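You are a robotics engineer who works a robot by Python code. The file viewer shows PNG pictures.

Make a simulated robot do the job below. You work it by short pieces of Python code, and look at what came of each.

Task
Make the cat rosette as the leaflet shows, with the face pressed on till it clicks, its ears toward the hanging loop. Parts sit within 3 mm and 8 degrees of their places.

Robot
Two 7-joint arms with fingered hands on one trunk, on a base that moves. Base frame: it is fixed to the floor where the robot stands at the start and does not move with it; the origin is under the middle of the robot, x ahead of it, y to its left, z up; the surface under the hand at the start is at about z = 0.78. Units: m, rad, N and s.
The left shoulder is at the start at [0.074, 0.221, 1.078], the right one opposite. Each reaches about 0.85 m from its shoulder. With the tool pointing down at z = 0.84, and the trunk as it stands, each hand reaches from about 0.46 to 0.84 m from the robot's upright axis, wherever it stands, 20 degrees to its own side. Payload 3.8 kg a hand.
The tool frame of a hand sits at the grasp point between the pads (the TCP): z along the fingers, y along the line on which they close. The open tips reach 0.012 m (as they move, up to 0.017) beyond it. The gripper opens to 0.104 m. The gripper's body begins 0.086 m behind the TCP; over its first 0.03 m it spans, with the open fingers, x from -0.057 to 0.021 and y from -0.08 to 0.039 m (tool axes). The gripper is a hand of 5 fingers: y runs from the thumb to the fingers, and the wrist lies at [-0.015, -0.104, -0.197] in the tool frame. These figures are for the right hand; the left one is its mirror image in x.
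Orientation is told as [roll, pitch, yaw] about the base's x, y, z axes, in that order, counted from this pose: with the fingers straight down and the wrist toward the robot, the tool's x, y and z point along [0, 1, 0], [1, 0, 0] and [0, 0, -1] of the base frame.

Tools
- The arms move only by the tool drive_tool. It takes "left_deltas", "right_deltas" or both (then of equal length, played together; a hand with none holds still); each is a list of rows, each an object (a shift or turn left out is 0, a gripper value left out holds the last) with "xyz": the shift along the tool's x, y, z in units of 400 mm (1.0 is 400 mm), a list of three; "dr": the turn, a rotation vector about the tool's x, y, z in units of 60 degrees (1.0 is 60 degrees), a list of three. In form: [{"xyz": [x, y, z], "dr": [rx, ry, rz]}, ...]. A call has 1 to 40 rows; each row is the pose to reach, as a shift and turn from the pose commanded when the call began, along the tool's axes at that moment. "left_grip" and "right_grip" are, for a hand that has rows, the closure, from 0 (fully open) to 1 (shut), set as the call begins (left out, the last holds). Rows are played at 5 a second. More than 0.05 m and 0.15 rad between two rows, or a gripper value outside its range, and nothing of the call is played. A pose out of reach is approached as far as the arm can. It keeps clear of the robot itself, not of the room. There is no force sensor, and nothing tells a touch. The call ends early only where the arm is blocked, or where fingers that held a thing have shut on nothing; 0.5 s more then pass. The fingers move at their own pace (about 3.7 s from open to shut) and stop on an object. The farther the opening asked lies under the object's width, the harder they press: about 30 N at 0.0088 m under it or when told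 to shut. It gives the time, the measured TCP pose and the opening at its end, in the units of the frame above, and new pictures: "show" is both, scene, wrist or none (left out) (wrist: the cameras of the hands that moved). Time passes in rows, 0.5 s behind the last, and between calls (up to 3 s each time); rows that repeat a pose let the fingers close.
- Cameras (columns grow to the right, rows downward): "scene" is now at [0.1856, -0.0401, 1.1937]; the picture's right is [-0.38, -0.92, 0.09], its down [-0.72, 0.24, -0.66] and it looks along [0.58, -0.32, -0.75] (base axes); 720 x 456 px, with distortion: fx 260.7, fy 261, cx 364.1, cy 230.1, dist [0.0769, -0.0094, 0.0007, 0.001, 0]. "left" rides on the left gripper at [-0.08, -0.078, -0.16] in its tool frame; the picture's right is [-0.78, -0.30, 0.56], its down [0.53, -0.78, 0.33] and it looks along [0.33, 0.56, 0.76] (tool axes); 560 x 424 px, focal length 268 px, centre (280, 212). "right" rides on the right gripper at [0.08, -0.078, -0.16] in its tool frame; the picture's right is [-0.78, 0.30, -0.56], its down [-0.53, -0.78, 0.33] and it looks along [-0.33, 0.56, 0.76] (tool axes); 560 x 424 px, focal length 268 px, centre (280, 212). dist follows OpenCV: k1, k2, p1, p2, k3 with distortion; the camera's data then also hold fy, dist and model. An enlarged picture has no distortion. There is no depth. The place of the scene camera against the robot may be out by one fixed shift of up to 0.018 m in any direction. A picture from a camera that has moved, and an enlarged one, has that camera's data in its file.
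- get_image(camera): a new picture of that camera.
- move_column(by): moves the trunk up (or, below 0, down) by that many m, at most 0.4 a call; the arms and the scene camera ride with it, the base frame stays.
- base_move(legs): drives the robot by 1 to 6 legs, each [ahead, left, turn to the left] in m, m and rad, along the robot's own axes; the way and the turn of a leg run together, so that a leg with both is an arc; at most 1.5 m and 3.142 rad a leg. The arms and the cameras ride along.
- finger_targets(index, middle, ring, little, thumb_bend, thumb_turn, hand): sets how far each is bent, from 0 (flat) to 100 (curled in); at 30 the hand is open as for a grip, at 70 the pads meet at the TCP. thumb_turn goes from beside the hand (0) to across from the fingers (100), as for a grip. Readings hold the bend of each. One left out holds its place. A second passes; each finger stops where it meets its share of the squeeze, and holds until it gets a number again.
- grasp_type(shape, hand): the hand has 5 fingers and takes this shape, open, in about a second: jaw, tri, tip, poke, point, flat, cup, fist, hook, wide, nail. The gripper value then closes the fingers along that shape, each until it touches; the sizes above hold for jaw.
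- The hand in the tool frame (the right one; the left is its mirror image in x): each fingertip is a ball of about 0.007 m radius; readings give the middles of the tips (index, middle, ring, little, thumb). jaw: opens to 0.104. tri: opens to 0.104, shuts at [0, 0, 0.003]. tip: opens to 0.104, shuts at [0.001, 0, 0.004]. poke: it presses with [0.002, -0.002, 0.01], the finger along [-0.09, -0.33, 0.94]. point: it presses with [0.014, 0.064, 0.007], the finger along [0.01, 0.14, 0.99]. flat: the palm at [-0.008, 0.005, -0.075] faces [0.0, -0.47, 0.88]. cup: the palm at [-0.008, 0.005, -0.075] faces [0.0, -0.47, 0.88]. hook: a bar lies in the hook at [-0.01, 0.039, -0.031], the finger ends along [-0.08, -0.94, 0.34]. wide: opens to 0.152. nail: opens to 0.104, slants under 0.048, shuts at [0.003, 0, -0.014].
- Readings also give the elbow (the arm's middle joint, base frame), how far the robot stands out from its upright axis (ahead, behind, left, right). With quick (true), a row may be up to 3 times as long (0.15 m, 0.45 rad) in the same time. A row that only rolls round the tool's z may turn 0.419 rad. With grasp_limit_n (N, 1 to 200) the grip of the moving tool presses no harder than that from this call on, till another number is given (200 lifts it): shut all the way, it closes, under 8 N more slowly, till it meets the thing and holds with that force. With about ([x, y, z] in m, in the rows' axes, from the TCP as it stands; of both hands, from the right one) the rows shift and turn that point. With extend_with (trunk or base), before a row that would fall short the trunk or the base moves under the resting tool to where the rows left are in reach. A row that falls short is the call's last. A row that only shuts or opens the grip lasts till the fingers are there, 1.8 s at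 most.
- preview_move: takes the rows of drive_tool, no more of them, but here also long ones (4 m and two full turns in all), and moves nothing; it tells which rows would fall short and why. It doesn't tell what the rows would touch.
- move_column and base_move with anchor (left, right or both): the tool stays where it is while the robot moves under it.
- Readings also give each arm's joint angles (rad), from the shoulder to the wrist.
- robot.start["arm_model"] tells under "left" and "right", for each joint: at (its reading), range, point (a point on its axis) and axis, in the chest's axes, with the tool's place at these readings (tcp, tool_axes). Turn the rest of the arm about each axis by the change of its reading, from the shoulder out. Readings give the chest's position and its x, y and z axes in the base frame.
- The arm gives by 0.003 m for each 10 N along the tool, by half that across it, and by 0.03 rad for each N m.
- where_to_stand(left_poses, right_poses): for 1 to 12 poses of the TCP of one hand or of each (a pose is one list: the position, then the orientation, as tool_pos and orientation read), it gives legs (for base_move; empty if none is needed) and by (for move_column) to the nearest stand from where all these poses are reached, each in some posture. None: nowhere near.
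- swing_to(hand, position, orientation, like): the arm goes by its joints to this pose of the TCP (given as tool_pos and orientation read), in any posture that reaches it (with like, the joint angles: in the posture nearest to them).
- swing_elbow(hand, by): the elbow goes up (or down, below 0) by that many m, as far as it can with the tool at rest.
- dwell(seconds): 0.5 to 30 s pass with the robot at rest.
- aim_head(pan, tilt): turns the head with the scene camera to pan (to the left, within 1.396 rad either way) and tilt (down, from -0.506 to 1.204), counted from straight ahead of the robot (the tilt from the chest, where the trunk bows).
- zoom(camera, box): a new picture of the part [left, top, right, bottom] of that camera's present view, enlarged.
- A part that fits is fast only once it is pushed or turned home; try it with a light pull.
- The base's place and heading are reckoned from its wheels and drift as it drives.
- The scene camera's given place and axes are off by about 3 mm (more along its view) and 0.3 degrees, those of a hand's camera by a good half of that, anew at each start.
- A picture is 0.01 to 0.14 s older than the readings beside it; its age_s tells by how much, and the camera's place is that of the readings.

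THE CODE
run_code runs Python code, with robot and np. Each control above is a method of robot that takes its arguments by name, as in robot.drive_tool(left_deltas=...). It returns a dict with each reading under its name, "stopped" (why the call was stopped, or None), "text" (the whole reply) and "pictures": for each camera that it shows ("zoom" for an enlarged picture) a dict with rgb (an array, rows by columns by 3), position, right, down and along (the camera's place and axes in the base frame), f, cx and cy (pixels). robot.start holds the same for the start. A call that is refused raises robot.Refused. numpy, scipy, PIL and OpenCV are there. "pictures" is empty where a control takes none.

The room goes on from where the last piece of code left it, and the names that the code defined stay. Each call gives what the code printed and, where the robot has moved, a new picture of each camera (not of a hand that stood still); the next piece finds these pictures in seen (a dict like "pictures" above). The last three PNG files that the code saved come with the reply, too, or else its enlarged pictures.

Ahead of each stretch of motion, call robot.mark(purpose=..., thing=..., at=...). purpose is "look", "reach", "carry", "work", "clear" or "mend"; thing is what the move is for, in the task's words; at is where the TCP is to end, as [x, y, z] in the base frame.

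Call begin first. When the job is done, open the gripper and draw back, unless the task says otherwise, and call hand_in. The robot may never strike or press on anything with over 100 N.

Request:
begin()

```text
The code runs in /workdir/runs/start0.
time_s: 0.0
left_tool_pos: [0.5781, 0.0735, 1.0464]
left_orientation: [0.001, 0.002, -0.001]
left_width: 0.1037
left_shape: jaw
left_bend: [30.0, 30.0, 30.0, 30.0, 30.0, 97.0]
left_fingertips: [[-0.0059, 0.0581, 0.0034], [0.0108, 0.0591, 0.0044], [0.0277, 0.0599, 0.0003], [0.0434, 0.0577, -0.0198], [0.0007, -0.0587, 0.0023]]
left_joint angles: [1.464, 0.269, -0.639, 1.705, 0.599, -2.007, 0.731]
left_elbow: [0.352, 0.2794, 1.0079]
right_tool_pos: [0.3563, -0.3746, 1.0914]
right_orientation: [-0.001, 0.0, 0.001]
right_width: 0.1035
right_shape: jaw
right_bend: [30.0, 30.0, 30.0, 30.0, 30.0, 97.0]
right_fingertips: [[0.0058, 0.0581, 0.003], [-0.0107, 0.0592, 0.0056], [-0.028, 0.0586, -0.0002], [-0.0424, 0.057, -0.0188], [0.0007, -0.0593, 0.0017]]
right_joint angles: [1.203, 2.258, -0.442, 2.243, 2.093, -1.173, 0.295]
right_elbow: [-0.0551, -0.4557, 1.199]
trunk travel left (down, up): [-0.163, 0.293]
robot x, y, heading: [0.0008, 0.0023, -0.004]
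stands out: [0.654, 0.316, 0.354, 0.53]
chest position: [0.0349, -0.0009, 1.0866]
chest axes: [[0.9749, 0.0, -0.2228], [0.0, 1.0, 0.0001], [0.2228, -0.0001, 0.9749]]
head pan, tilt: [-0.405, 0.644]
at 0 s; pictures: scene, right, left
```

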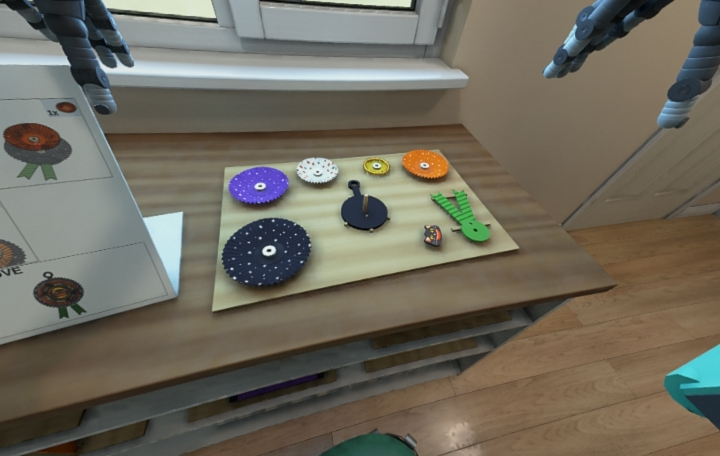

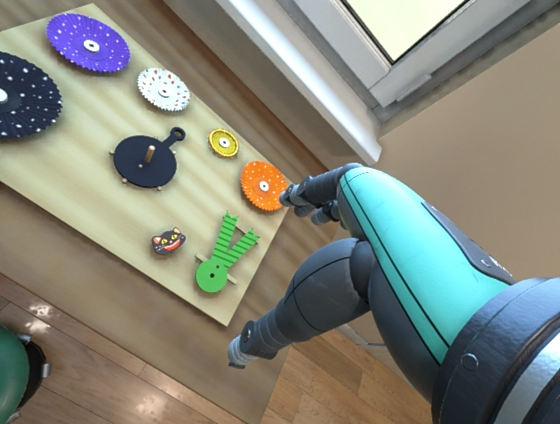

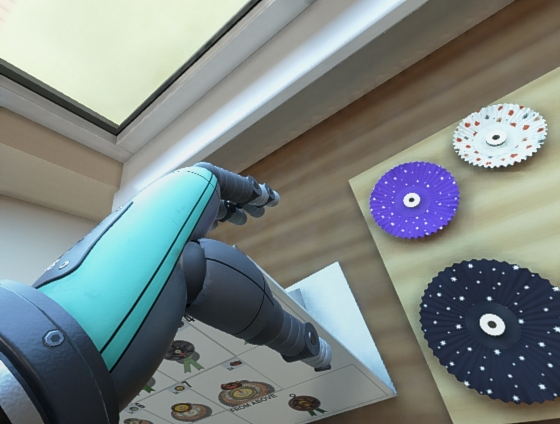

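```python
import json
print({k:(v if k not in('pictures','text') else '') for k,v in robot.start.items()})
z=robot.zoom(camera="scene", box=[200,130,530,330])
from PIL import Image
Image.fromarray(z['pictures']['zoom']['rgb']).save('z0.png')
z0=z['pictures']['zoom']
print({k:v for k,v in z0.items() if k!='rgb'}, z0['rgb'].shape)
robot.mark(purpose="look", thing="leaflet", at=[0.578,0.0735,1.046])
r=robot.aim_head(pan=0.35, tilt=0.55)
print(r['text'])
```

```text
{'stopped': None, 'text': '', 'time_s': 0.0, 'left_tool_pos': [0.5781, 0.0735, 1.0464], 'left_orientation': [0.001, 0.002, -0.001], 'left_width': 0.1037, 'left_shape': 'jaw', 'left_bend': [30.0, 30.0, 30.0, 30.0, 30.0, 97.0], 'left_fingertips': [[-0.0059, 0.0581, 0.0034], [0.0108, 0.0591, 0.0044], [0.0277, 0.0599, 0.0003], [0.0434, 0.0577, -0.0198], [0.0007, -0.0587, 0.0023]], 'left_joint angles': [1.464, 0.269, -0.639, 1.705, 0.599, -2.007, 0.731], 'left_elbow': [0.352, 0.2794, 1.0079], 'right_tool_pos': [0.3563, -0.3746, 1.0914], 'right_orientation': [-0.001, 0.0, 0.001], 'right_width': 0.1035, 'right_shape': 'jaw', 'right_bend': [30.0, 30.0, 30.0, 30.0, 30.0, 97.0], 'right_fingertips': [[0.0058, 0.0581, 0.003], [-0.0107, 0.0592, 0.0056], [-0.028, 0.0586, -0.0002], [-0.0424, 0.057, -0.0188], [0.0007, -0.0593, 0.0017]], 'right_joint angles': [1.203, 2.258, -0.442, 2.243, 2.093, -1.173, 0.295], 'right_elbow': [-0.0551, -0.4557, 1.199], 'trunk travel left (down, up)': [-0.163, 0.293], 'robot x, y, heading': [0.0008, 0.0023, -0.004], 'stands out': [0.654, 0.316, 0.354, 0.53], 'chest position': [0.0349, -0.0009, 1.0866], 'chest axes': [[0.9749, 0.0, -0.2228], [0.0, 1.0, 0.0001], [0.2228, -0.0001, 0.9749]], 'head pan, tilt': [-0.405, 0.644], 'pictures': '', 'arm_model': {'left': {'at': [1.46363, 0.26965, -0.63809, 1.70606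, 0.59847, -2.00783, 0.73129], 'range': [[-1.15192, 2.96706], [-0.40143, 2.56563], [-2.56563, 2.56563], [0.03491, 2.51327], [-2.86234, 2.86234], [-2.00713, 2.00713], [-3.00197, 3.00197]], 'point': [[0.0397, 0.1522, 0.0002], [0.0397, 0.2212, 0.0002], [0.1237, 0.2445, -0.0088], [0.3268, 0.282, -0.0067], [0.3676, 0.224, 0.0761], [0.3925, 0.0891, 0.252], [0.4346, 0.0891, 0.2165]], 'axis': [[0.0, -1.0, 0.0001], [0.1066, 0.0001, 0.9943], [-0.9584, -0.2663, 0.1028], [0.1492, -0.7742, -0.6151], [-0.112, 0.6048, -0.7885], [-0.4303, -0.7447, -0.5101], [-0.7641, -0.0004, 0.6451]], 'slides': [False, False, False, False, False, False, False], 'tcp': [0.5382, 0.0742, 0.0829], 'tool_axes': [[-0.0006, 1.0, -0.0002], [0.975, 0.0007, 0.2221], [0.2221, 0.0, -0.975]]}, 'right': {'at': [1.20201, 2.25933, -0.44192, 2.2424, 2.0923, -1.17251, 0.29479], 'range': [[-1.15192, 2.96706], [-0.40143, 2.56563], [-2.56563, 2.56563], [0.03491, 2.51327], [-2.86234, 2.86234], [-2.00713, 2.00713], [-3.00197, 3.00197]], 'point': [[0.0397, -0.152, 0.0002], [0.0397, -0.221, 0.0002], [-0.0122, -0.2887, 0.0203], [-0.1147, -0.4546, 0.0885], [-0.0259, -0.4493, 0.1517], [0.167, -0.3896, 0.2464], [0.209, -0.3896, 0.2109]], 'axis': [[0.0, -1.0, 0.0001], [-0.3603, -0.0001, -0.9328], [-0.5927, -0.7722, 0.229], [-0.497, 0.5744, 0.6504], [0.8649, 0.2677, 0.4245], [0.1872, -0.9569, 0.2221], [0.7647, 0.0, -0.6444]], 'slides': [False, False, False, False, False, False, False], 'tcp': [0.3127, -0.3746, 0.0774], 'tool_axes': [[0.0001, 1.0, 0.0], [0.9748, -0.0001, 0.2229], [0.2229, 0.0, -0.9748]]}}}
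{'position': array([ 0.1856, -0.0401,  1.1937]), 'right': array([-0.3847, -0.9189,  0.0879]), 'down': array([-0.7162,  0.2371, -0.6564]), 'along': array([ 0.5823, -0.3155, -0.7492]), 'f': 584.5, 'cx': 358.7, 'cy': 228.5, 'age_s': 0.089} (456, 720, 3)
time_s: 1.5
left_tool_pos: [0.5781, 0.0735, 1.0465]
left_orientation: [0.001, 0.002, -0.001]
left_width: 0.1037
left_shape: jaw
left_bend: [30.0, 30.0, 30.0, 30.0, 30.0, 97.0]
left_fingertips: [[-0.0059, 0.0581, 0.0034], [0.0108, 0.0591, 0.0044], [0.0277, 0.0599, 0.0003], [0.0434, 0.0577, -0.0198], [0.0007, -0.0587, 0.0023]]
left_joint angles: [1.464, 0.269, -0.639, 1.705, 0.599, -2.007, 0.731]
left_elbow: [0.352, 0.2794, 1.0079]
right_tool_pos: [0.3563, -0.3746, 1.0914]
right_orientation: [-0.001, 0.0, 0.001]
right_width: 0.1035
right_shape: jaw
right_bend: [30.0, 30.0, 30.0, 30.0, 30.0, 97.0]
right_fingertips: [[0.0058, 0.0581, 0.003], [-0.0107, 0.0592, 0.0056], [-0.028, 0.0586, -0.0002], [-0.0424, 0.057, -0.0188], [0.0007, -0.0593, 0.0017]]
right_joint angles: [1.203, 2.258, -0.442, 2.243, 2.093, -1.173, 0.295]
right_elbow: [-0.0551, -0.4557, 1.199]
trunk travel left (down, up): [-0.163, 0.293]
robot x, y, heading: [0.0008, 0.0023, -0.004]
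stands out: [0.654, 0.316, 0.354, 0.53]
chest position: [0.0349, -0.0009, 1.0866]
chest axes: [[0.9749, 0.0, -0.2228], [0.0, 1.0, 0.0001], [0.2228, -0.0001, 0.9749]]
head pan, tilt: [0.351, 0.548]
at 2 s; pictures: scene, z0.png
```

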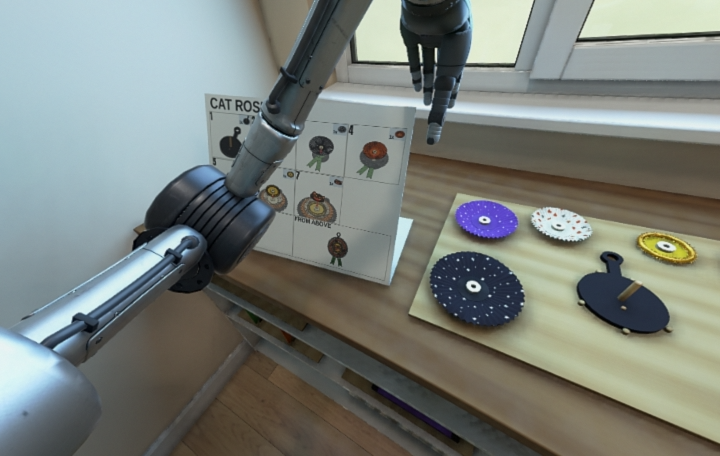

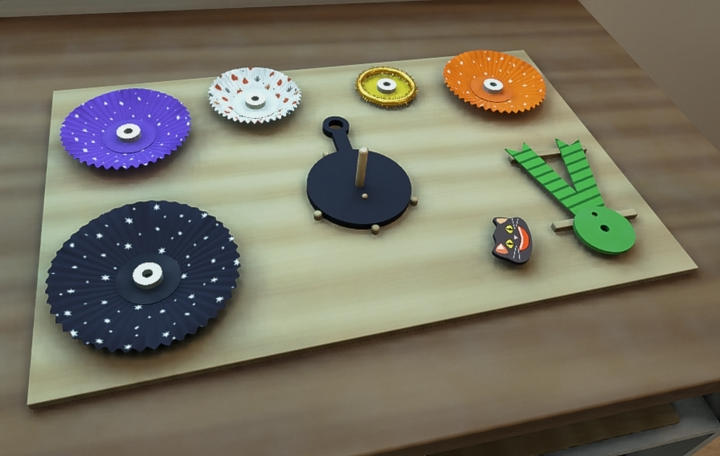

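```python
def zm(cam, box, name=None):
    z=robot.zoom(camera=cam, box=box)['pictures']['zoom']
    if name: Image.fromarray(z['rgb']).save(name)
    return z
S1=seen['scene']
zm('scene',[195,85,425,295],'a.png')
zm('scene',[285,115,415,205],'b.png')
zm('left',[110,300,400,424],'c.png')
```

```text
at 2 s; pictures: a.png, b.png, c.png
```

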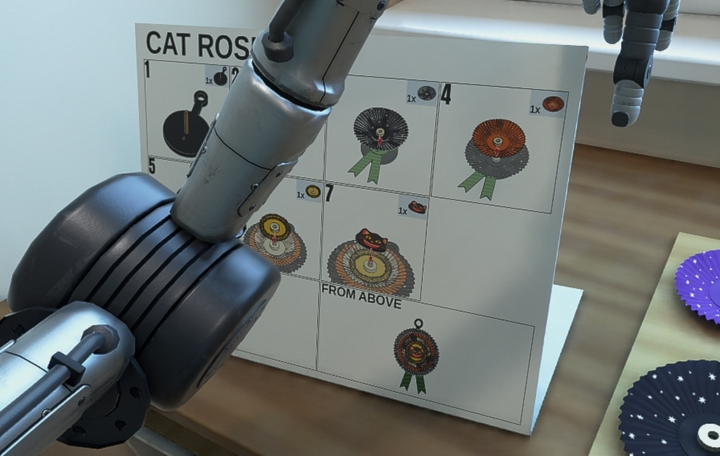

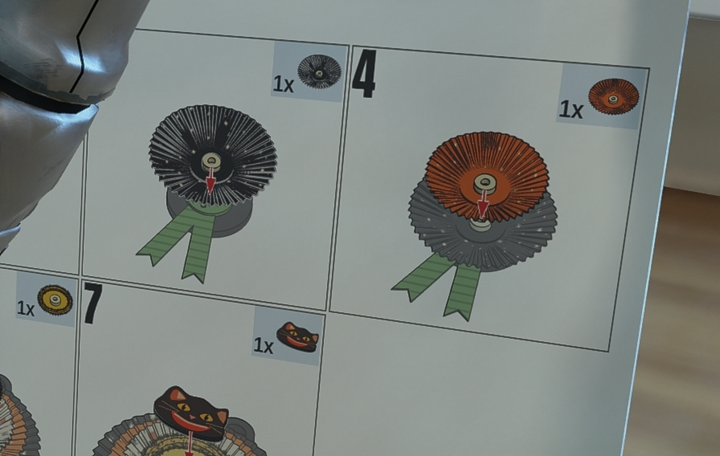

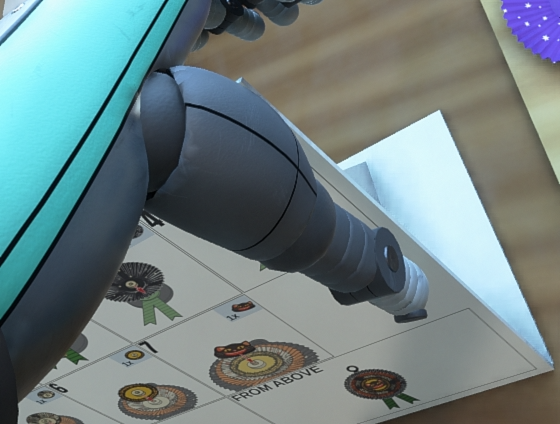

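```python
robot.mark(purpose="look", thing="leaflet", at=[0.578,0.0735,1.046])
r=robot.swing_elbow(hand="left", by=0.22)
print(r['text'])
```

```text
time_s: 3.5
left_tool_pos: [0.5775, 0.0727, 1.0476]
left_orientation: [0.001, 0.002, -0.001]
left_width: 0.1037
left_shape: jaw
left_bend: [30.0, 30.0, 30.0, 30.0, 30.0, 97.0]
left_fingertips: [[-0.0059, 0.0581, 0.0034], [0.0108, 0.0591, 0.0044], [0.0277, 0.0599, 0.0003], [0.0434, 0.0577, -0.0198], [0.0007, -0.0587, 0.0023]]
left_joint angles: [2.429, 0.586, -1.859, 1.703, 1.52, -1.281, 1.126]
left_elbow: [0.2855, 0.3601, 1.2233]
right_tool_pos: [0.3564, -0.3748, 1.091]
right_orientation: [-0.001, 0.0, 0.001]
right_width: 0.1035
right_shape: jaw
right_bend: [30.0, 30.0, 30.0, 30.0, 30.0, 97.0]
right_fingertips: [[0.0058, 0.0581, 0.003], [-0.0107, 0.0592, 0.0056], [-0.028, 0.0586, -0.0002], [-0.0424, 0.057, -0.0188], [0.0007, -0.0593, 0.0017]]
right_joint angles: [1.206, 2.253, -0.443, 2.241, 2.087, -1.176, 0.298]
right_elbow: [-0.0537, -0.4545, 1.2011]
trunk travel left (down, up): [-0.163, 0.293]
robot x, y, heading: [0.0008, 0.0023, -0.004]
stands out: [0.654, 0.316, 0.431, 0.531]
chest position: [0.0348, -0.0011, 1.0863]
chest axes: [[0.9748, 0.0001, -0.223], [0.0, 1.0, 0.0003], [0.223, -0.0003, 0.9748]]
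head pan, tilt: [0.351, 0.548]
at 3 s; pictures: scene
```

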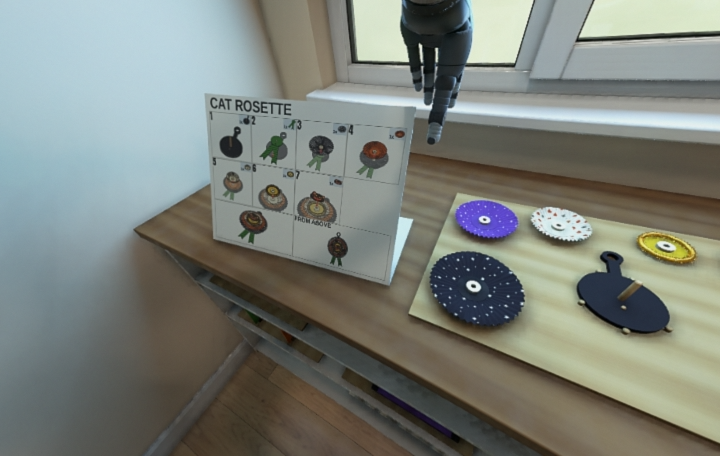

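```python
zm('scene',[200,105,310,175],'a.png')
zm('scene',[205,155,315,225],'b.png')
zm('scene',[280,205,390,275],'c.png')
```

```text
at 3 s; pictures: a.png, b.png, c.png
```

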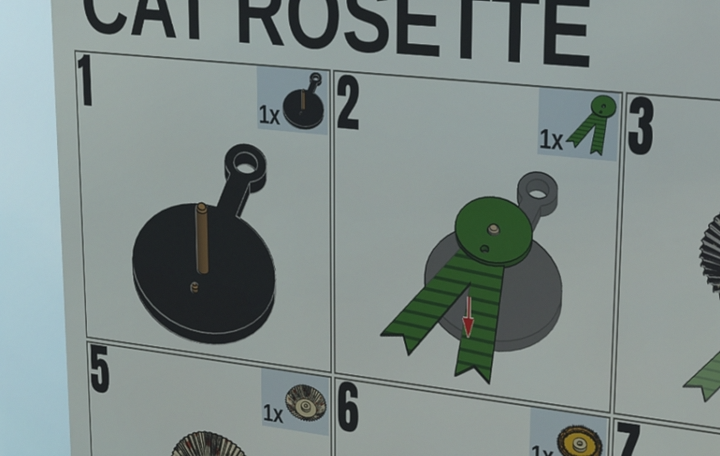

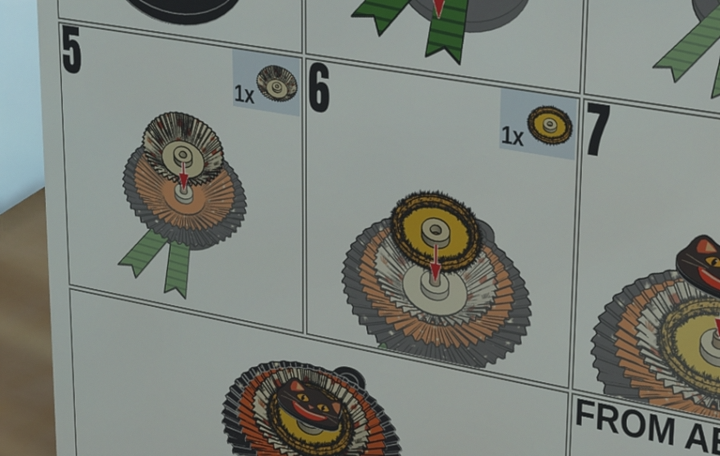

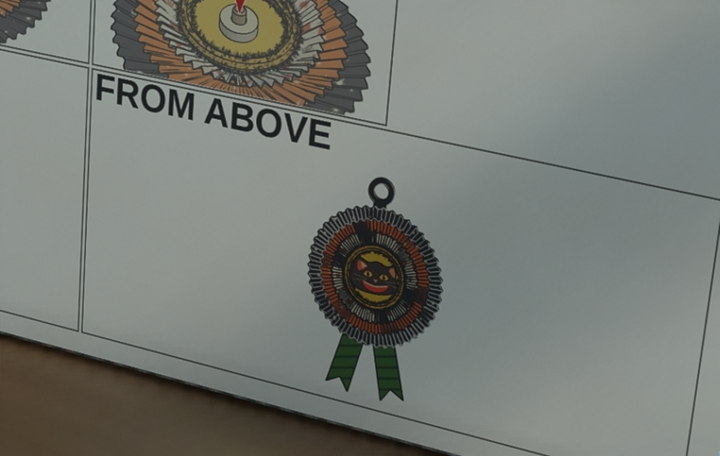

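```python
zm('scene',[200,190,310,260],'a.png')
zm('scene',[265,162,375,232],'b.png')
Z_base1=zm('scene',[560,240,690,340],'c.png')
```

```text
at 3 s; pictures: a.png, b.png, c.png
```

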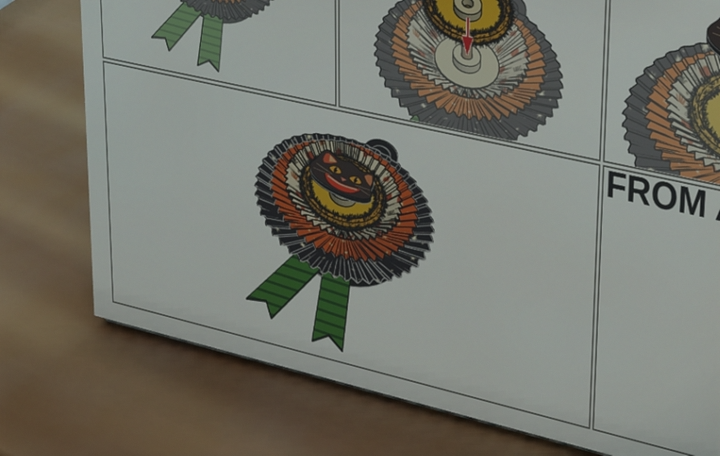

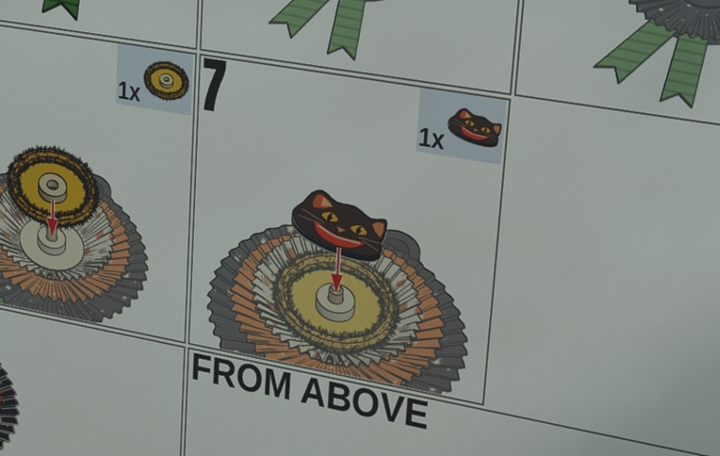

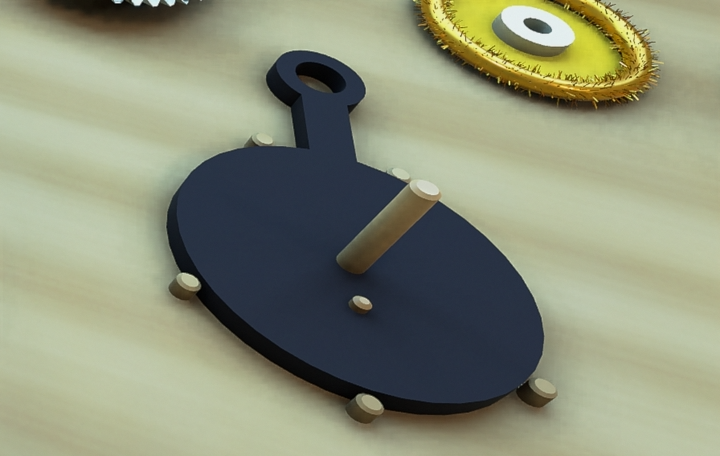

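```python
import cv2
from scipy.spatial.transform import Rotation as Rot
def ray(P,u,v):
    if 'dist' in P and P['dist'] is not None:
        K=np.array([[P['f'],0,P['cx']],[0,P.get('fy',P['f']),P['cy']],[0,0,1]],float)
        x,y=cv2.undistortPoints(np.array([[[u,v]]],float),K,np.array(P['dist'],float))[0,0]
    else:
        x,y=(u-P['cx'])/P['f'],(v-P['cy'])/P['f']
    d=np.array(P['along'])+x*np.array(P['right'])+y*np.array(P['down'])
    return np.array(P['position'],float), d/np.linalg.norm(d)
def onz(P,u,v,z):
    o,d=ray(P,u,v); return o+d*(z-o[2])/d[2]
def tri(obs):
    A=np.zeros((3,3));b=np.zeros(3);rs=[]
    for P,u,v in obs:
        o,d=ray(P,u,v);M=np.eye(3)-np.outer(d,d);A+=M;b+=M@o;rs.append((o,M))
    p=np.linalg.solve(A,b)
    return p,[float(np.linalg.norm(M@(p-o))) for o,M in rs]
def proj(P,X):
    X=np.atleast_2d(X)-np.array(P['position'])
    c=np.stack([X@np.array(P['right']),X@np.array(P['down']),X@np.array(P['along'])],1)
    if 'dist' in P and P['dist'] is not None:
        K=np.array([[P['f'],0,P['cx']],[0,P.get('fy',P['f']),P['cy']],[0,0,1]],float)
        return cv2.projectPoints(c,np.zeros(3),np.zeros(3),K,np.array(P['dist'],float))[0][:,0]
    return np.stack([P['cx']+P['f']*c[:,0]/c[:,2],P['cy']+P['f']*c[:,1]/c[:,2]],1)
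np.set_printoptions(precision=4,suppress=True)
R_base=zm('right',[100,115,205,195],'a.png')
R_green=zm('right',[165,205,290,300],'b.png')
R_face=zm('right',[125,210,220,280],'c.png')
for P in (R_base,R_green,R_face,Z_base1): print({k:v for k,v in P.items() if k!='rgb'})
```

```text
{'position': array([ 0.2798, -0.2943,  1.2524]), 'right': array([ 0.2962, -0.7771,  0.5554]), 'down': array([-0.7775, -0.5339, -0.3324]), 'along': array([ 0.5548, -0.3334, -0.7623]), 'f': 1420.8, 'cx': 955.8, 'cy': 514.1, 'age_s': 0.092}
{'position': array([ 0.2798, -0.2943,  1.2524]), 'right': array([ 0.2962, -0.7771,  0.5554]), 'down': array([-0.7775, -0.5339, -0.3324]), 'along': array([ 0.5548, -0.3334, -0.7623]), 'f': 1196.5, 'cx': 514.3, 'cy': 31.2, 'age_s': 0.092}
{'position': array([ 0.2798, -0.2943,  1.2524]), 'right': array([ 0.2962, -0.7771,  0.5554]), 'down': array([-0.7775, -0.5339, -0.3324]), 'along': array([ 0.5548, -0.3334, -0.7623]), 'f': 1580.3, 'cx': 913.7, 'cy': 17.5, 'age_s': 0.092}
{'position': array([0.1932, 0.0357, 1.2019]), 'right': array([ 0.3346, -0.9392, -0.0768]), 'down': array([-0.6678, -0.1788, -0.7226]), 'along': array([ 0.6649,  0.2931, -0.687 ]), 'f': 1244.7, 'cx': -800.2, 'cy': -42.5, 'age_s': 0.09}
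at 3 s; pictures: a.png, b.png, c.png
```

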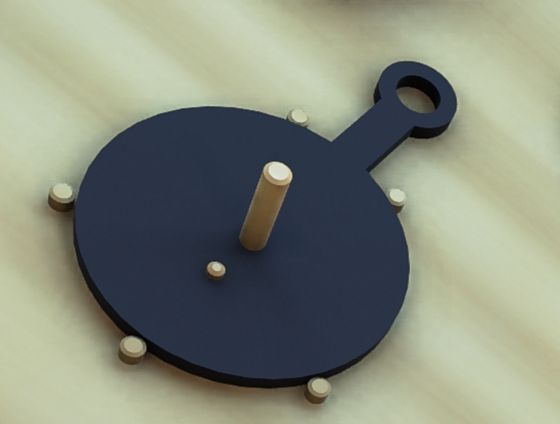

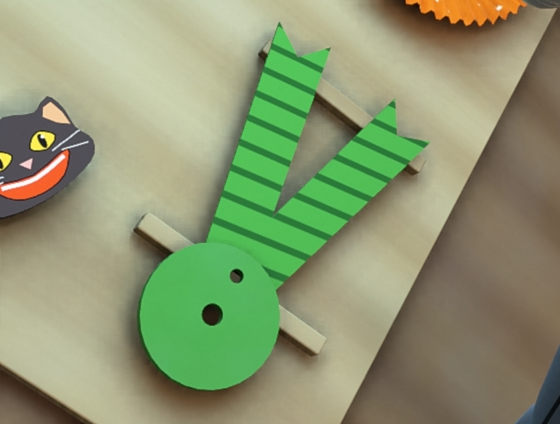

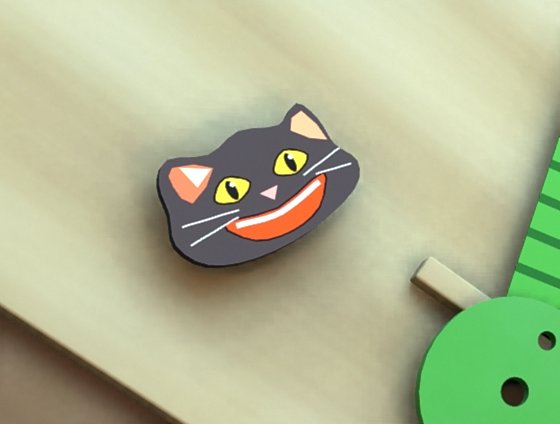

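```python
R_or=zm('right',[215,150,310,222],'a.png')
R_gold=zm('right',[178,108,272,178],'b.png')
R_white=zm('right',[117,55,211,125],'c.png')
```

```text
at 3 s; pictures: a.png, b.png, c.png
```

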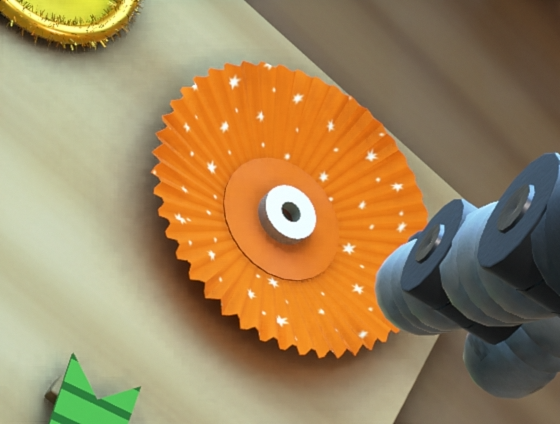

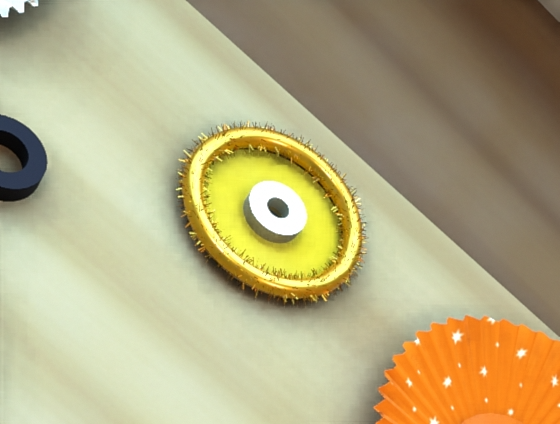

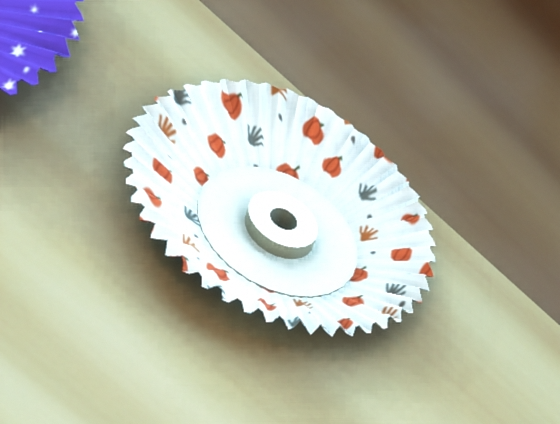

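```python
L_black=zm('left',[400,250,560,410],'a.png')
L_white=zm('left',[445,95,555,178],'b.png')
S1_black=zm('scene',[415,243,545,333],'c.png')
```

```text
at 3 s; pictures: a.png, b.png, c.png
```

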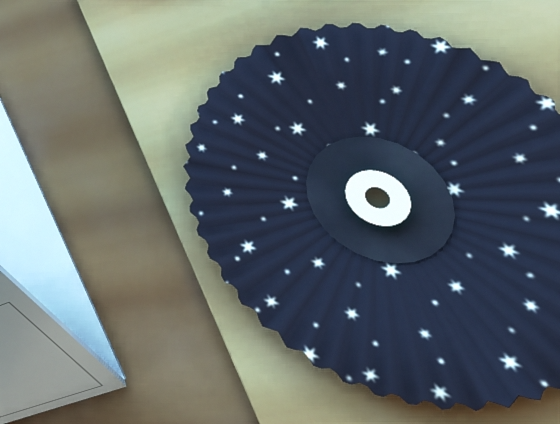

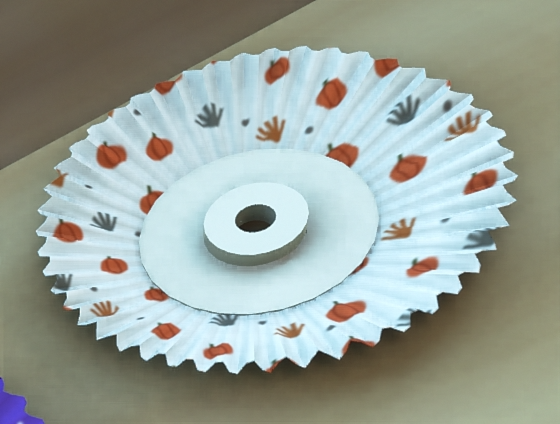

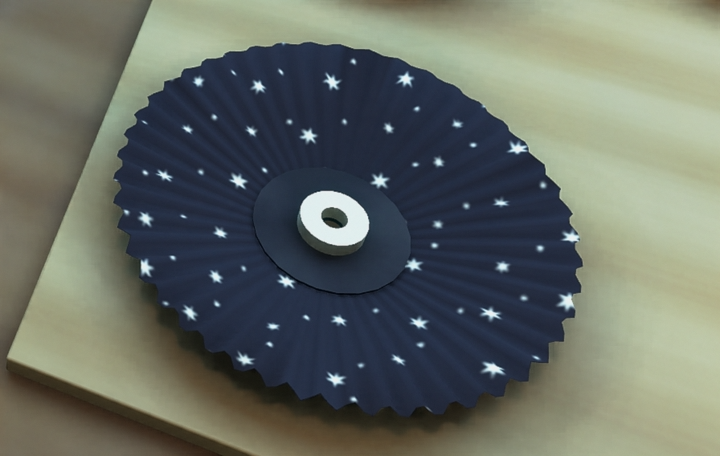

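```python
S1_white=zm('scene',[505,188,625,264],'a.png')
S1_gold=zm('scene',[600,210,720,286],'b.png')
R_black=zm('right',[0,45,130,145],'c.png')
```

```text
at 3 s; pictures: a.png, b.png, c.png
```

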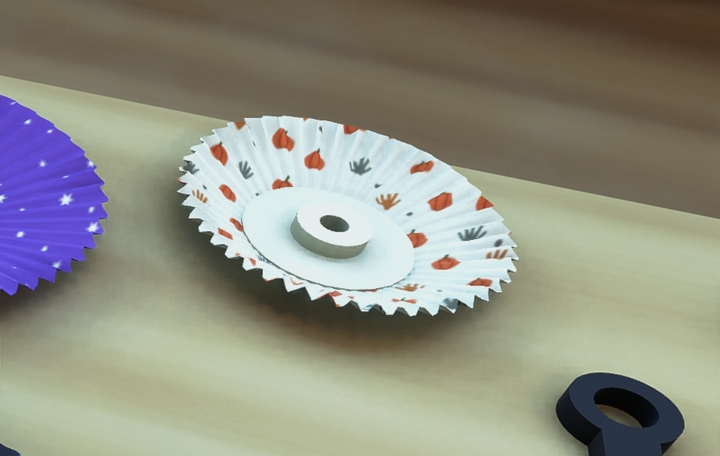

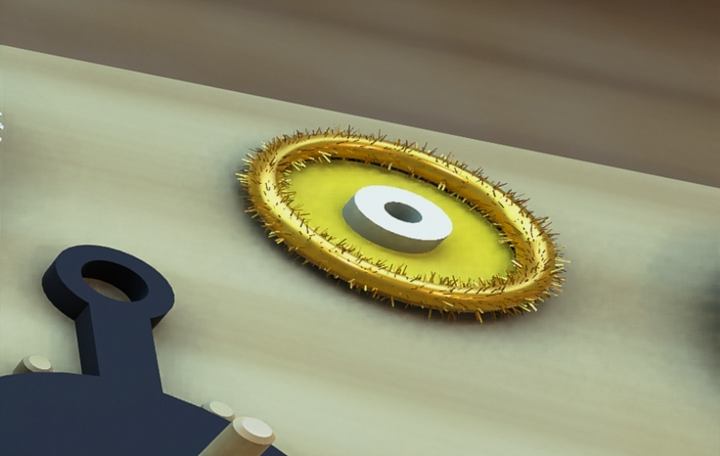

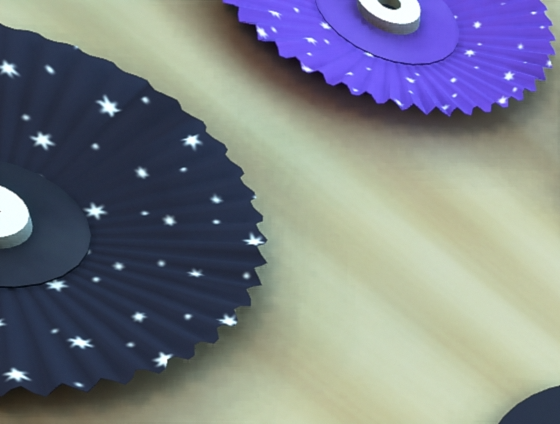

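```python
robot.mark(purpose="look", thing="rosette parts", at=[0.356,-0.375,1.091])
r=robot.aim_head(pan=-0.6, tilt=0.62)
S2=r['pictures']['scene']
print({k:v for k,v in S2.items() if k!='rgb'})
def zat(cam,X,w,name=None,P=None):
    if P is None: P=robot.get_image(camera=cam)['pictures'][cam]
    u,v=proj(P,X)[0]; H,W=P['rgb'].shape[:2]; h=w*H/W
    l=int(round(min(max(u-w/2,0),W-w))); t=int(round(min(max(v-h/2,0),H-h)))
    return zm(cam,[l,t,l+int(w),min(H,t+int(round(h)))],name)
print('peg top',tri([(R_base,277,173),(Z_base1,425,189)]))
print('white',tri([(R_white,283,218),(L_white,255,218)]),tri([(S1_white,334,223),(L_white,255,218)]),tri([(S1_white,334,223),(R_white,283,218)]))
print('black',tri([(L_black,377,197),(S1_black,334,217)]))
pg=onz(R_green,212,314,0.80);pf=onz(R_face,262,190,0.80);pb=onz(R_base,253,240,0.795)
print(pg,pf,pb)
S2_base=zat('scene',pb+[0.01,0,0.01],120,'a.png',S2)
S2_green=zat('scene',pg+[0.03,0,0],120,'b.png',S2)
S2_face=zat('scene',pf,90,'c.png',S2)
```

```text
{'position': array([ 0.1778, -0.058 ,  1.1978]), 'right': array([-0.5513, -0.8247,  0.1261]), 'down': array([-0.6486,  0.3286, -0.6865]), 'along': array([ 0.5247, -0.4603, -0.7161]), 'f': 260.7, 'cx': 364.1, 'cy': 230.1, 'fy': 261.0, 'dist': array([ 0.0769, -0.0094,  0.0007,  0.001 ,  0.    ]), 'model': 'radial', 'age_s': 0.09}
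peg top (array([ 0.5335, -0.2241,  0.8513]), [0.0001671219237235289, 0.00016712192372345772])
white (array([ 0.6934, -0.1663,  0.8013]), [0.0011830075794866102, 0.001183007579486433]) (array([ 0.6928, -0.168 ,  0.8049]), [0.002163319423544213, 0.002163319423544256]) (array([ 0.6857, -0.1678,  0.8097]), [0.0010379909217398898, 0.0010379909217396758])
black (array([ 0.4993, -0.0246,  0.8001]), [0.000384081049127445, 0.00038408104912742764])
[ 0.4164 -0.4157  0.8   ] [ 0.4329 -0.3256  0.8   ] [ 0.5423 -0.2219  0.795 ]
at 5 s; pictures: scene, a.png, b.png, c.png
```

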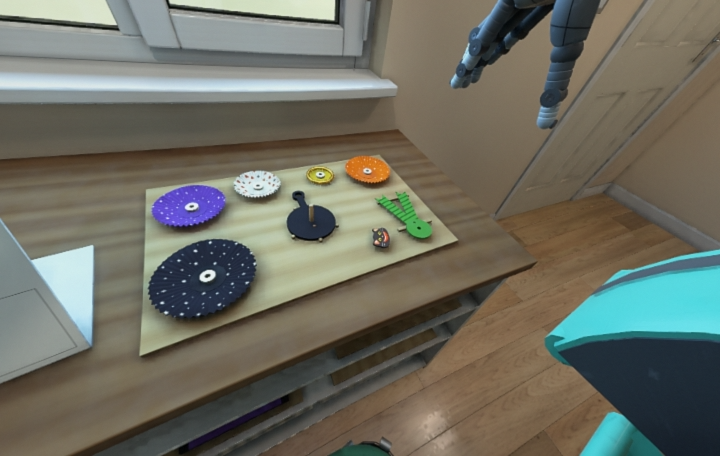

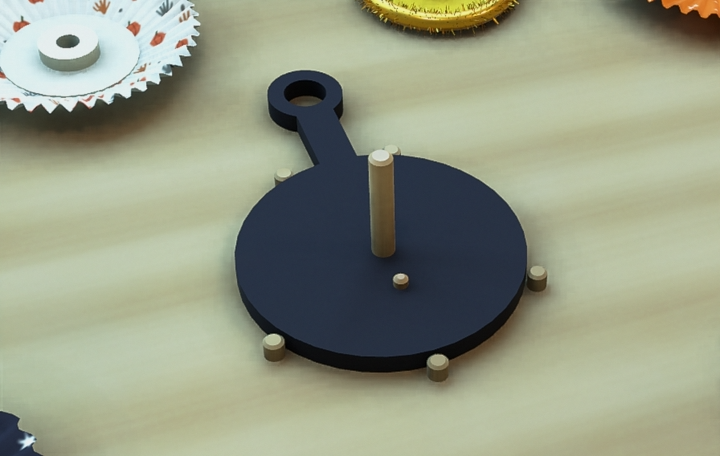

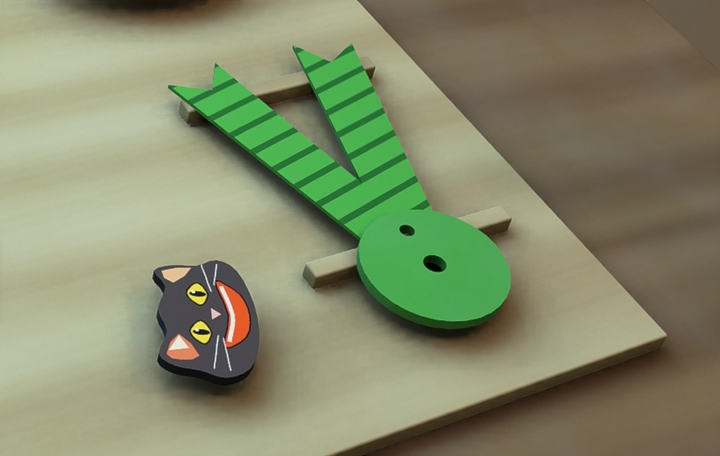

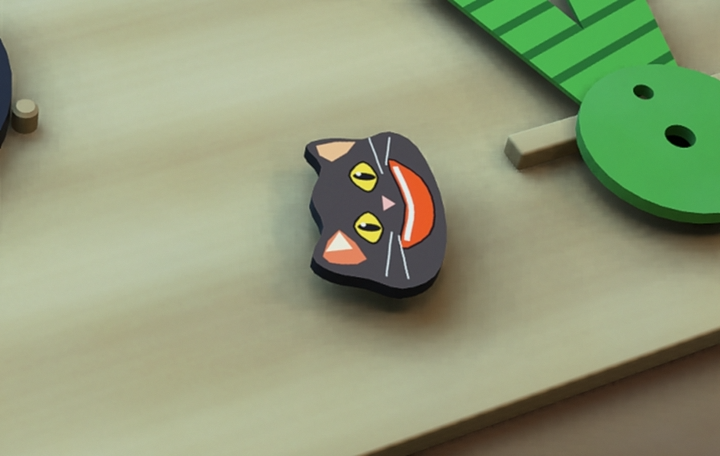

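```python
S2_or=zm('scene',[300,135,400,198],'a.png')
S2_white=zm('scene',[150,160,290,249],'b.png')
S2_black=zm('scene',[135,235,275,324],'c.png')
```

```text
at 5 s; pictures: a.png, b.png, c.png
```

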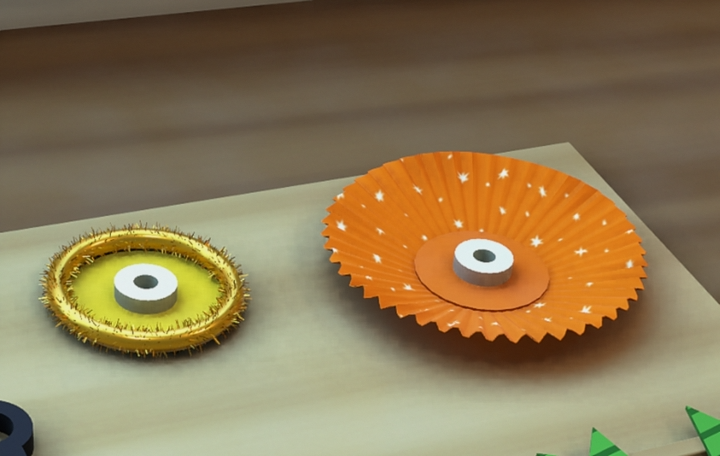

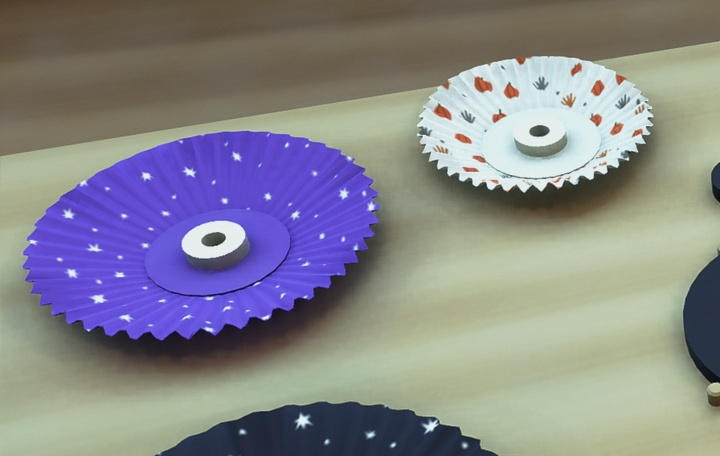

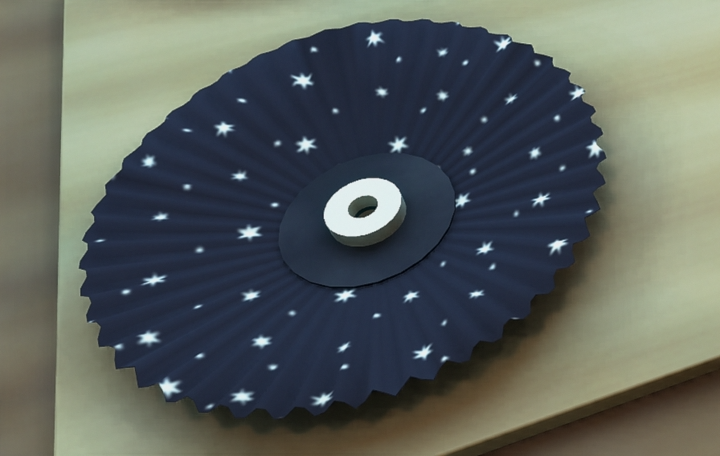

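```python
S2_hand=zm('scene',[420,0,630,135],'a.png')
R_purple=zm('right',[40,8,134,79],'b.png')
L_purple=zm('left',[360,158,470,241],'c.png')
```

```text
at 5 s; pictures: a.png, b.png, c.png
```

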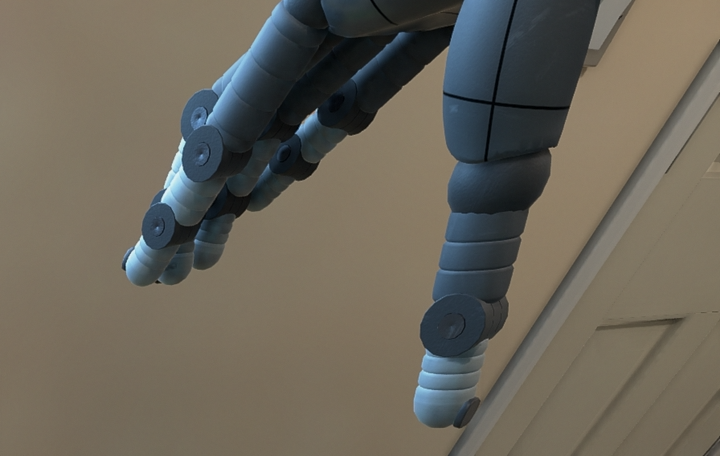

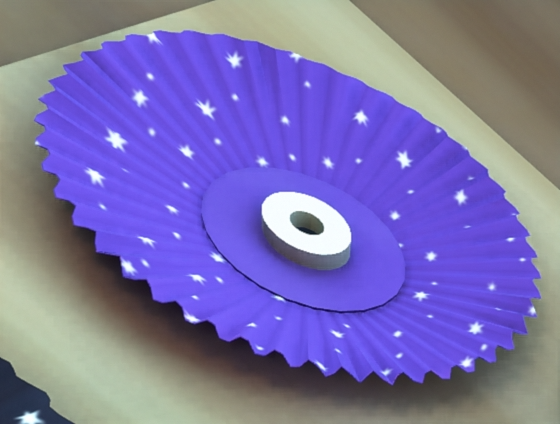

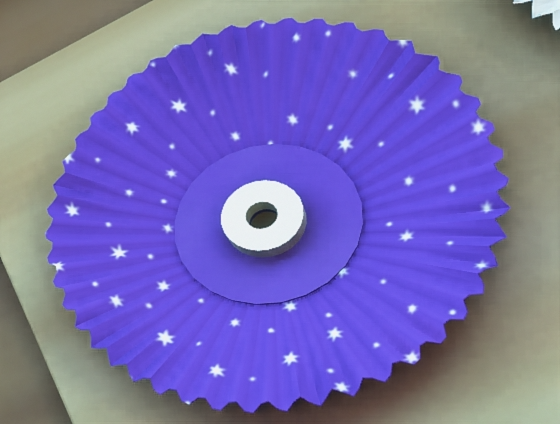

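```python
from scipy.optimize import least_squares
OBS=[]
def ob(name,cam,P,u,v,s=1.0): OBS.append((name,cam,P,u,v,s))
for a in [('pegtop','right',R_base,277.5,173),('pegtop','scene',Z_base1,425.5,188.5),('pegtop','scene',S2_base,380.5,156),
 ('pin','right',R_base,216.5,267.5),('pin','scene',Z_base1,362,302),('pin','scene',S2_base,401,277.5),
 ('p1','right',R_base,62,191),('p1','scene',Z_base1,187,282),('p1','scene',S2_base,273,340.5),
 ('p2','right',R_base,132.5,345.5),('p2','scene',Z_base1,368.5,404),('p2','scene',S2_base,438,361),
 ('p3','right',R_base,319.5,386.5),('p3','scene',Z_base1,544,387),('p3','scene',S2_base,538.5,271.5),
 ('p4','right',R_base,397.5,196),('p4','scene',Z_base1,400,174),
 ('p5','right',R_base,298.5,116),('p5','scene',Z_base1,261,139),('p5','scene',S2_base,284,174),
 ('loop','right',R_base,418.5,94.5),('loop','scene',Z_base1,321,78),('loop','scene',S2_base,305,93.5),
 ('white','right',R_white,283,218),('white','left',L_white,255.5,218),('white','scene',S1_white,334.5,223),('white','scene',S2_white,539.5,131),('white','scene',S2_base,68,41),
 ('black','left',L_black,377.5,197),('black','scene',S1_black,334.5,217),('black','scene',S2_black,362.5,207),
 ('purple','right',R_purple,306,222.5),('purple','left',L_purple,261.5,215),('purple','scene',S2_white,213.5,239),
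 ('gold','right',R_gold,278,207.5),('gold','scene',S1_gold,403,212),('gold','scene',S2_or,145.5,282),
 ('orange','right',R_or,290.5,211.5),('orange','scene',S2_or,484,256),
 ('gh','right',R_green,212,314.5),('gh','scene',S2_green,435,263.5),('gh','scene',S2_face,680,136),
 ('gs','right',R_green,236.5,275.5),('gs','scene',S2_green,406.5,230),('gs','scene',S2_face,643,92),
 ('t1','right',R_green,279.5,22),('t1','scene',S2_green,167,85),
 ('t2','right',R_green,331,47),('t2','scene',S2_green,216,63),
 ('t3','right',R_green,394,100),('t3','scene',S2_green,292,45),
 ('t4','right',R_green,430,143),('t4','scene',S2_green,352,43),
 ('nose','right',R_face,270,191.5),('nose','scene',S2_face,387,203.5),
 ('eye1','right',R_face,232,190),('eye1','scene',S2_face,369,228),
 ('eye2','right',R_face,291,162.5),('eye2','scene',S2_face,364,177),
 ]: ob(*a)
def corr(P,cam,c):
    q=c[cam]; Rm=np.stack([P['right'],P['down'],P['along']],1)
    U,_,Vt=np.linalg.svd(Rm);Rm=U@Vt
    pos=np.array(P['position'])+Rm@q[3:6]+(q[6:9] if cam=='scene' else 0)
    R2=Rm@Rot.from_rotvec(q[:3]).as_matrix()
    Q=dict(P);Q.update(position=pos,right=R2[:,0],down=R2[:,1],along=R2[:,2]);return Q
R0=np.array([[0,1,0],[1,0,0],[0,0,-1.]]).T
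def Rof(o): return Rot.from_euler('xyz',o).as_matrix()@R0
KNOWN={}
st=r
Rr=Rof(st['right_orientation']);pr=np.array(st['right_tool_pos'])
KNOWN['th0']=(pr+Rr@np.array(st['right_fingertips'][4]),0.0012)
KNOWN['ix0']=(pr+Rr@np.array(st['right_fingertips'][0]),0.0012)
ob('th0','scene',S2_hand,440,403,3);ob('ix0','scene',S2_hand,143,269,3)
SAMEZ=[(['p1','p2','p3','p4','p5'],0.0002),(['t1','t2','t3','t4'],0.0003),(['nose','eye1','eye2'],0.0002),(['gh','gs'],0.0001),(['white','black','purple','orange'],0.0005)]
def BA(verbose=True):
    names=sorted({o[0] for o in OBS})
    X0=[]
    for n in names:
        if n in KNOWN: X0.append(KNOWN[n][0])
        else: X0.append(tri([(o[2],o[3],o[4]) for o in OBS if o[0]==n])[0])
    def unpack(x):
        c={'scene':x[:9],'right':x[9:15],'left':x[15:21]}
        return c,dict(zip(names,x[21:].reshape(-1,3)))
    def f(x):
        c,X=unpack(x);res=[]
        for n,cam,P,u,v,s in OBS:
            res+=list((proj(corr(P,cam,c),X[n])[0]-[u,v])/s)
        res+=list(c['scene'][:3]/0.004)+list(c['scene'][3:6]/[0.002,0.002,0.004])+list(c['scene'][6:]/0.008)
        for h in('right','left'): res+=list(c[h][:3]/0.0022)+list(c[h][3:6]/[0.0012,0.0012,0.002])
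        for n,(p,s) in KNOWN.items():
            if n in X: res+=list((X[n]-p)/s)
        for g,s in SAMEZ:
            zz=np.array([X[n][2] for n in g]);res+=list((zz-zz.mean())/s)
        return np.array(res)
    s=least_squares(f,np.concatenate([np.zeros(21),np.ravel(X0)]),x_scale=0.001)
    c,X=unpack(s.x)
    cov=np.linalg.inv(s.jac.T@s.jac);sd=np.sqrt(np.diag(cov))
    if verbose:
        print('cost',s.cost,len(s.fun),len(s.x));print(c)
        for i,n in enumerate(names): print(n,X[n],sd[21+3*i:24+3*i])
        for i,o in enumerate(OBS):
            if np.abs(s.fun[2*i:2*i+2]).max()>1.5: print('res',o[0],o[1],s.fun[2*i:2*i+2])
    return c,X
C,X=BA()
```

```text
cost 13.466844741621879 167 93
{'scene': array([-0.0028, -0.0026,  0.0001,  0.0039,  0.0006,  0.0011,  0.0059,
        0.0029, -0.007 ]), 'right': array([ 0.0001,  0.001 , -0.0015,  0.0008,  0.0002,  0.0003]), 'left': array([-0.0002,  0.0006,  0.0021, -0.    ,  0.001 ,  0.0001])}
black [ 0.4981 -0.0233  0.8003] [0.0014 0.0013 0.0024]
eye1 [ 0.4285 -0.3202  0.8024] [0.0011 0.0013 0.0023]
eye2 [ 0.4433 -0.3295  0.8023] [0.0012 0.0013 0.0023]
gh [ 0.4162 -0.4169  0.8017] [0.0012 0.0017 0.0023]
gold [ 0.6785 -0.315   0.8   ] [0.0023 0.0014 0.0024]
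gs [ 0.434  -0.4189  0.8017] [0.0012 0.0017 0.0023]
ix0 [ 0.4148 -0.3687  1.0881] [0.001  0.0011 0.0009]
loop [ 0.6283 -0.2343  0.7996] [0.002  0.0011 0.0024]
nose [ 0.4331 -0.3291  0.8024] [0.0012 0.0013 0.0023]
orange [ 0.6441 -0.4355  0.8001] [0.0022 0.0019 0.0024]
p1 [ 0.5192 -0.1742  0.7977] [0.0015 0.001  0.0023]
p2 [ 0.487  -0.2172  0.7977] [0.0013 0.0011 0.0023]
p3 [ 0.5081 -0.2668  0.7978] [0.0014 0.0011 0.0023]
p4 [ 0.5875 -0.2498  0.7977] [0.0018 0.0011 0.0023]
p5 [ 0.5921 -0.2093  0.7977] [0.0018 0.0011 0.0023]
pegtop [ 0.5403 -0.2237  0.8419] [0.0015 0.0011 0.0021]
pin [ 0.5226 -0.2216  0.8023] [0.0015 0.0011 0.0023]
purple [ 0.6766 -0.035   0.8002] [0.0022 0.0013 0.0024]
t1 [ 0.5426 -0.3876  0.7995] [0.0017 0.0016 0.0024]
t2 [ 0.5456 -0.4136  0.7996] [0.0017 0.0017 0.0024]
t3 [ 0.5409 -0.4503  0.7995] [0.0017 0.0019 0.0024]
t4 [ 0.5315 -0.4746  0.7996] [0.0017 0.002  0.0024]
th0 [ 0.2975 -0.374   1.0896] [0.001  0.0011 0.0009]
white [ 0.6932 -0.1668  0.8001] [0.0023 0.0011 0.0024]
at 5 s; pictures: none, as the robot has not moved
```

```python
def rect(P,cam,c,half,z=None,px=0.0002,grid=0.01):
    Q=corr(P,cam,C);n=int(2*half/px);z=c[2] if z is None else z
    a=(np.arange(n)-n/2)*px
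    yy,xx=np.meshgrid(c[1]-a,c[0]-a)
    uv=proj(Q,np.stack([xx.ravel(),yy.ravel(),np.full(n*n,z)],1)).reshape(n,n,2).astype(np.float32)
    im=cv2.remap(P['rgb'],uv[...,0],uv[...,1],cv2.INTER_CUBIC)
    if grid:
        ov=im.copy()
        for k in range(-int(half/grid),int(half/grid)+1):
            p=int(round(n/2+k*grid/px));col=(255,0,0) if k==0 else (0,255,255)
            cv2.line(ov,(p,0),(p,n),col,1);cv2.line(ov,(0,p),(n,p),col,1)
        im=cv2.addWeighted(im,0.6,ov,0.4,0)
    return im
def save(n,*ims): Image.fromarray(np.hstack(ims)).save(n)
save('a.png',rect(R_face,'right',X['nose'],0.04,px=0.00016),rect(S2_face,'scene',X['nose'],0.04,px=0.00016))
save('b.png',rect(R_green,'right',X['gh'],0.06,px=0.00024),rect(S2_green,'scene',X['gh'],0.06,px=0.00024))
save('c.png',rect(L_white,'left',X['white'],0.06,px=0.00024),rect(S2_or,'scene',X['gold'],0.06,px=0.00024))
```

```text
at 5 s; pictures: a.png, b.png, c.png
```

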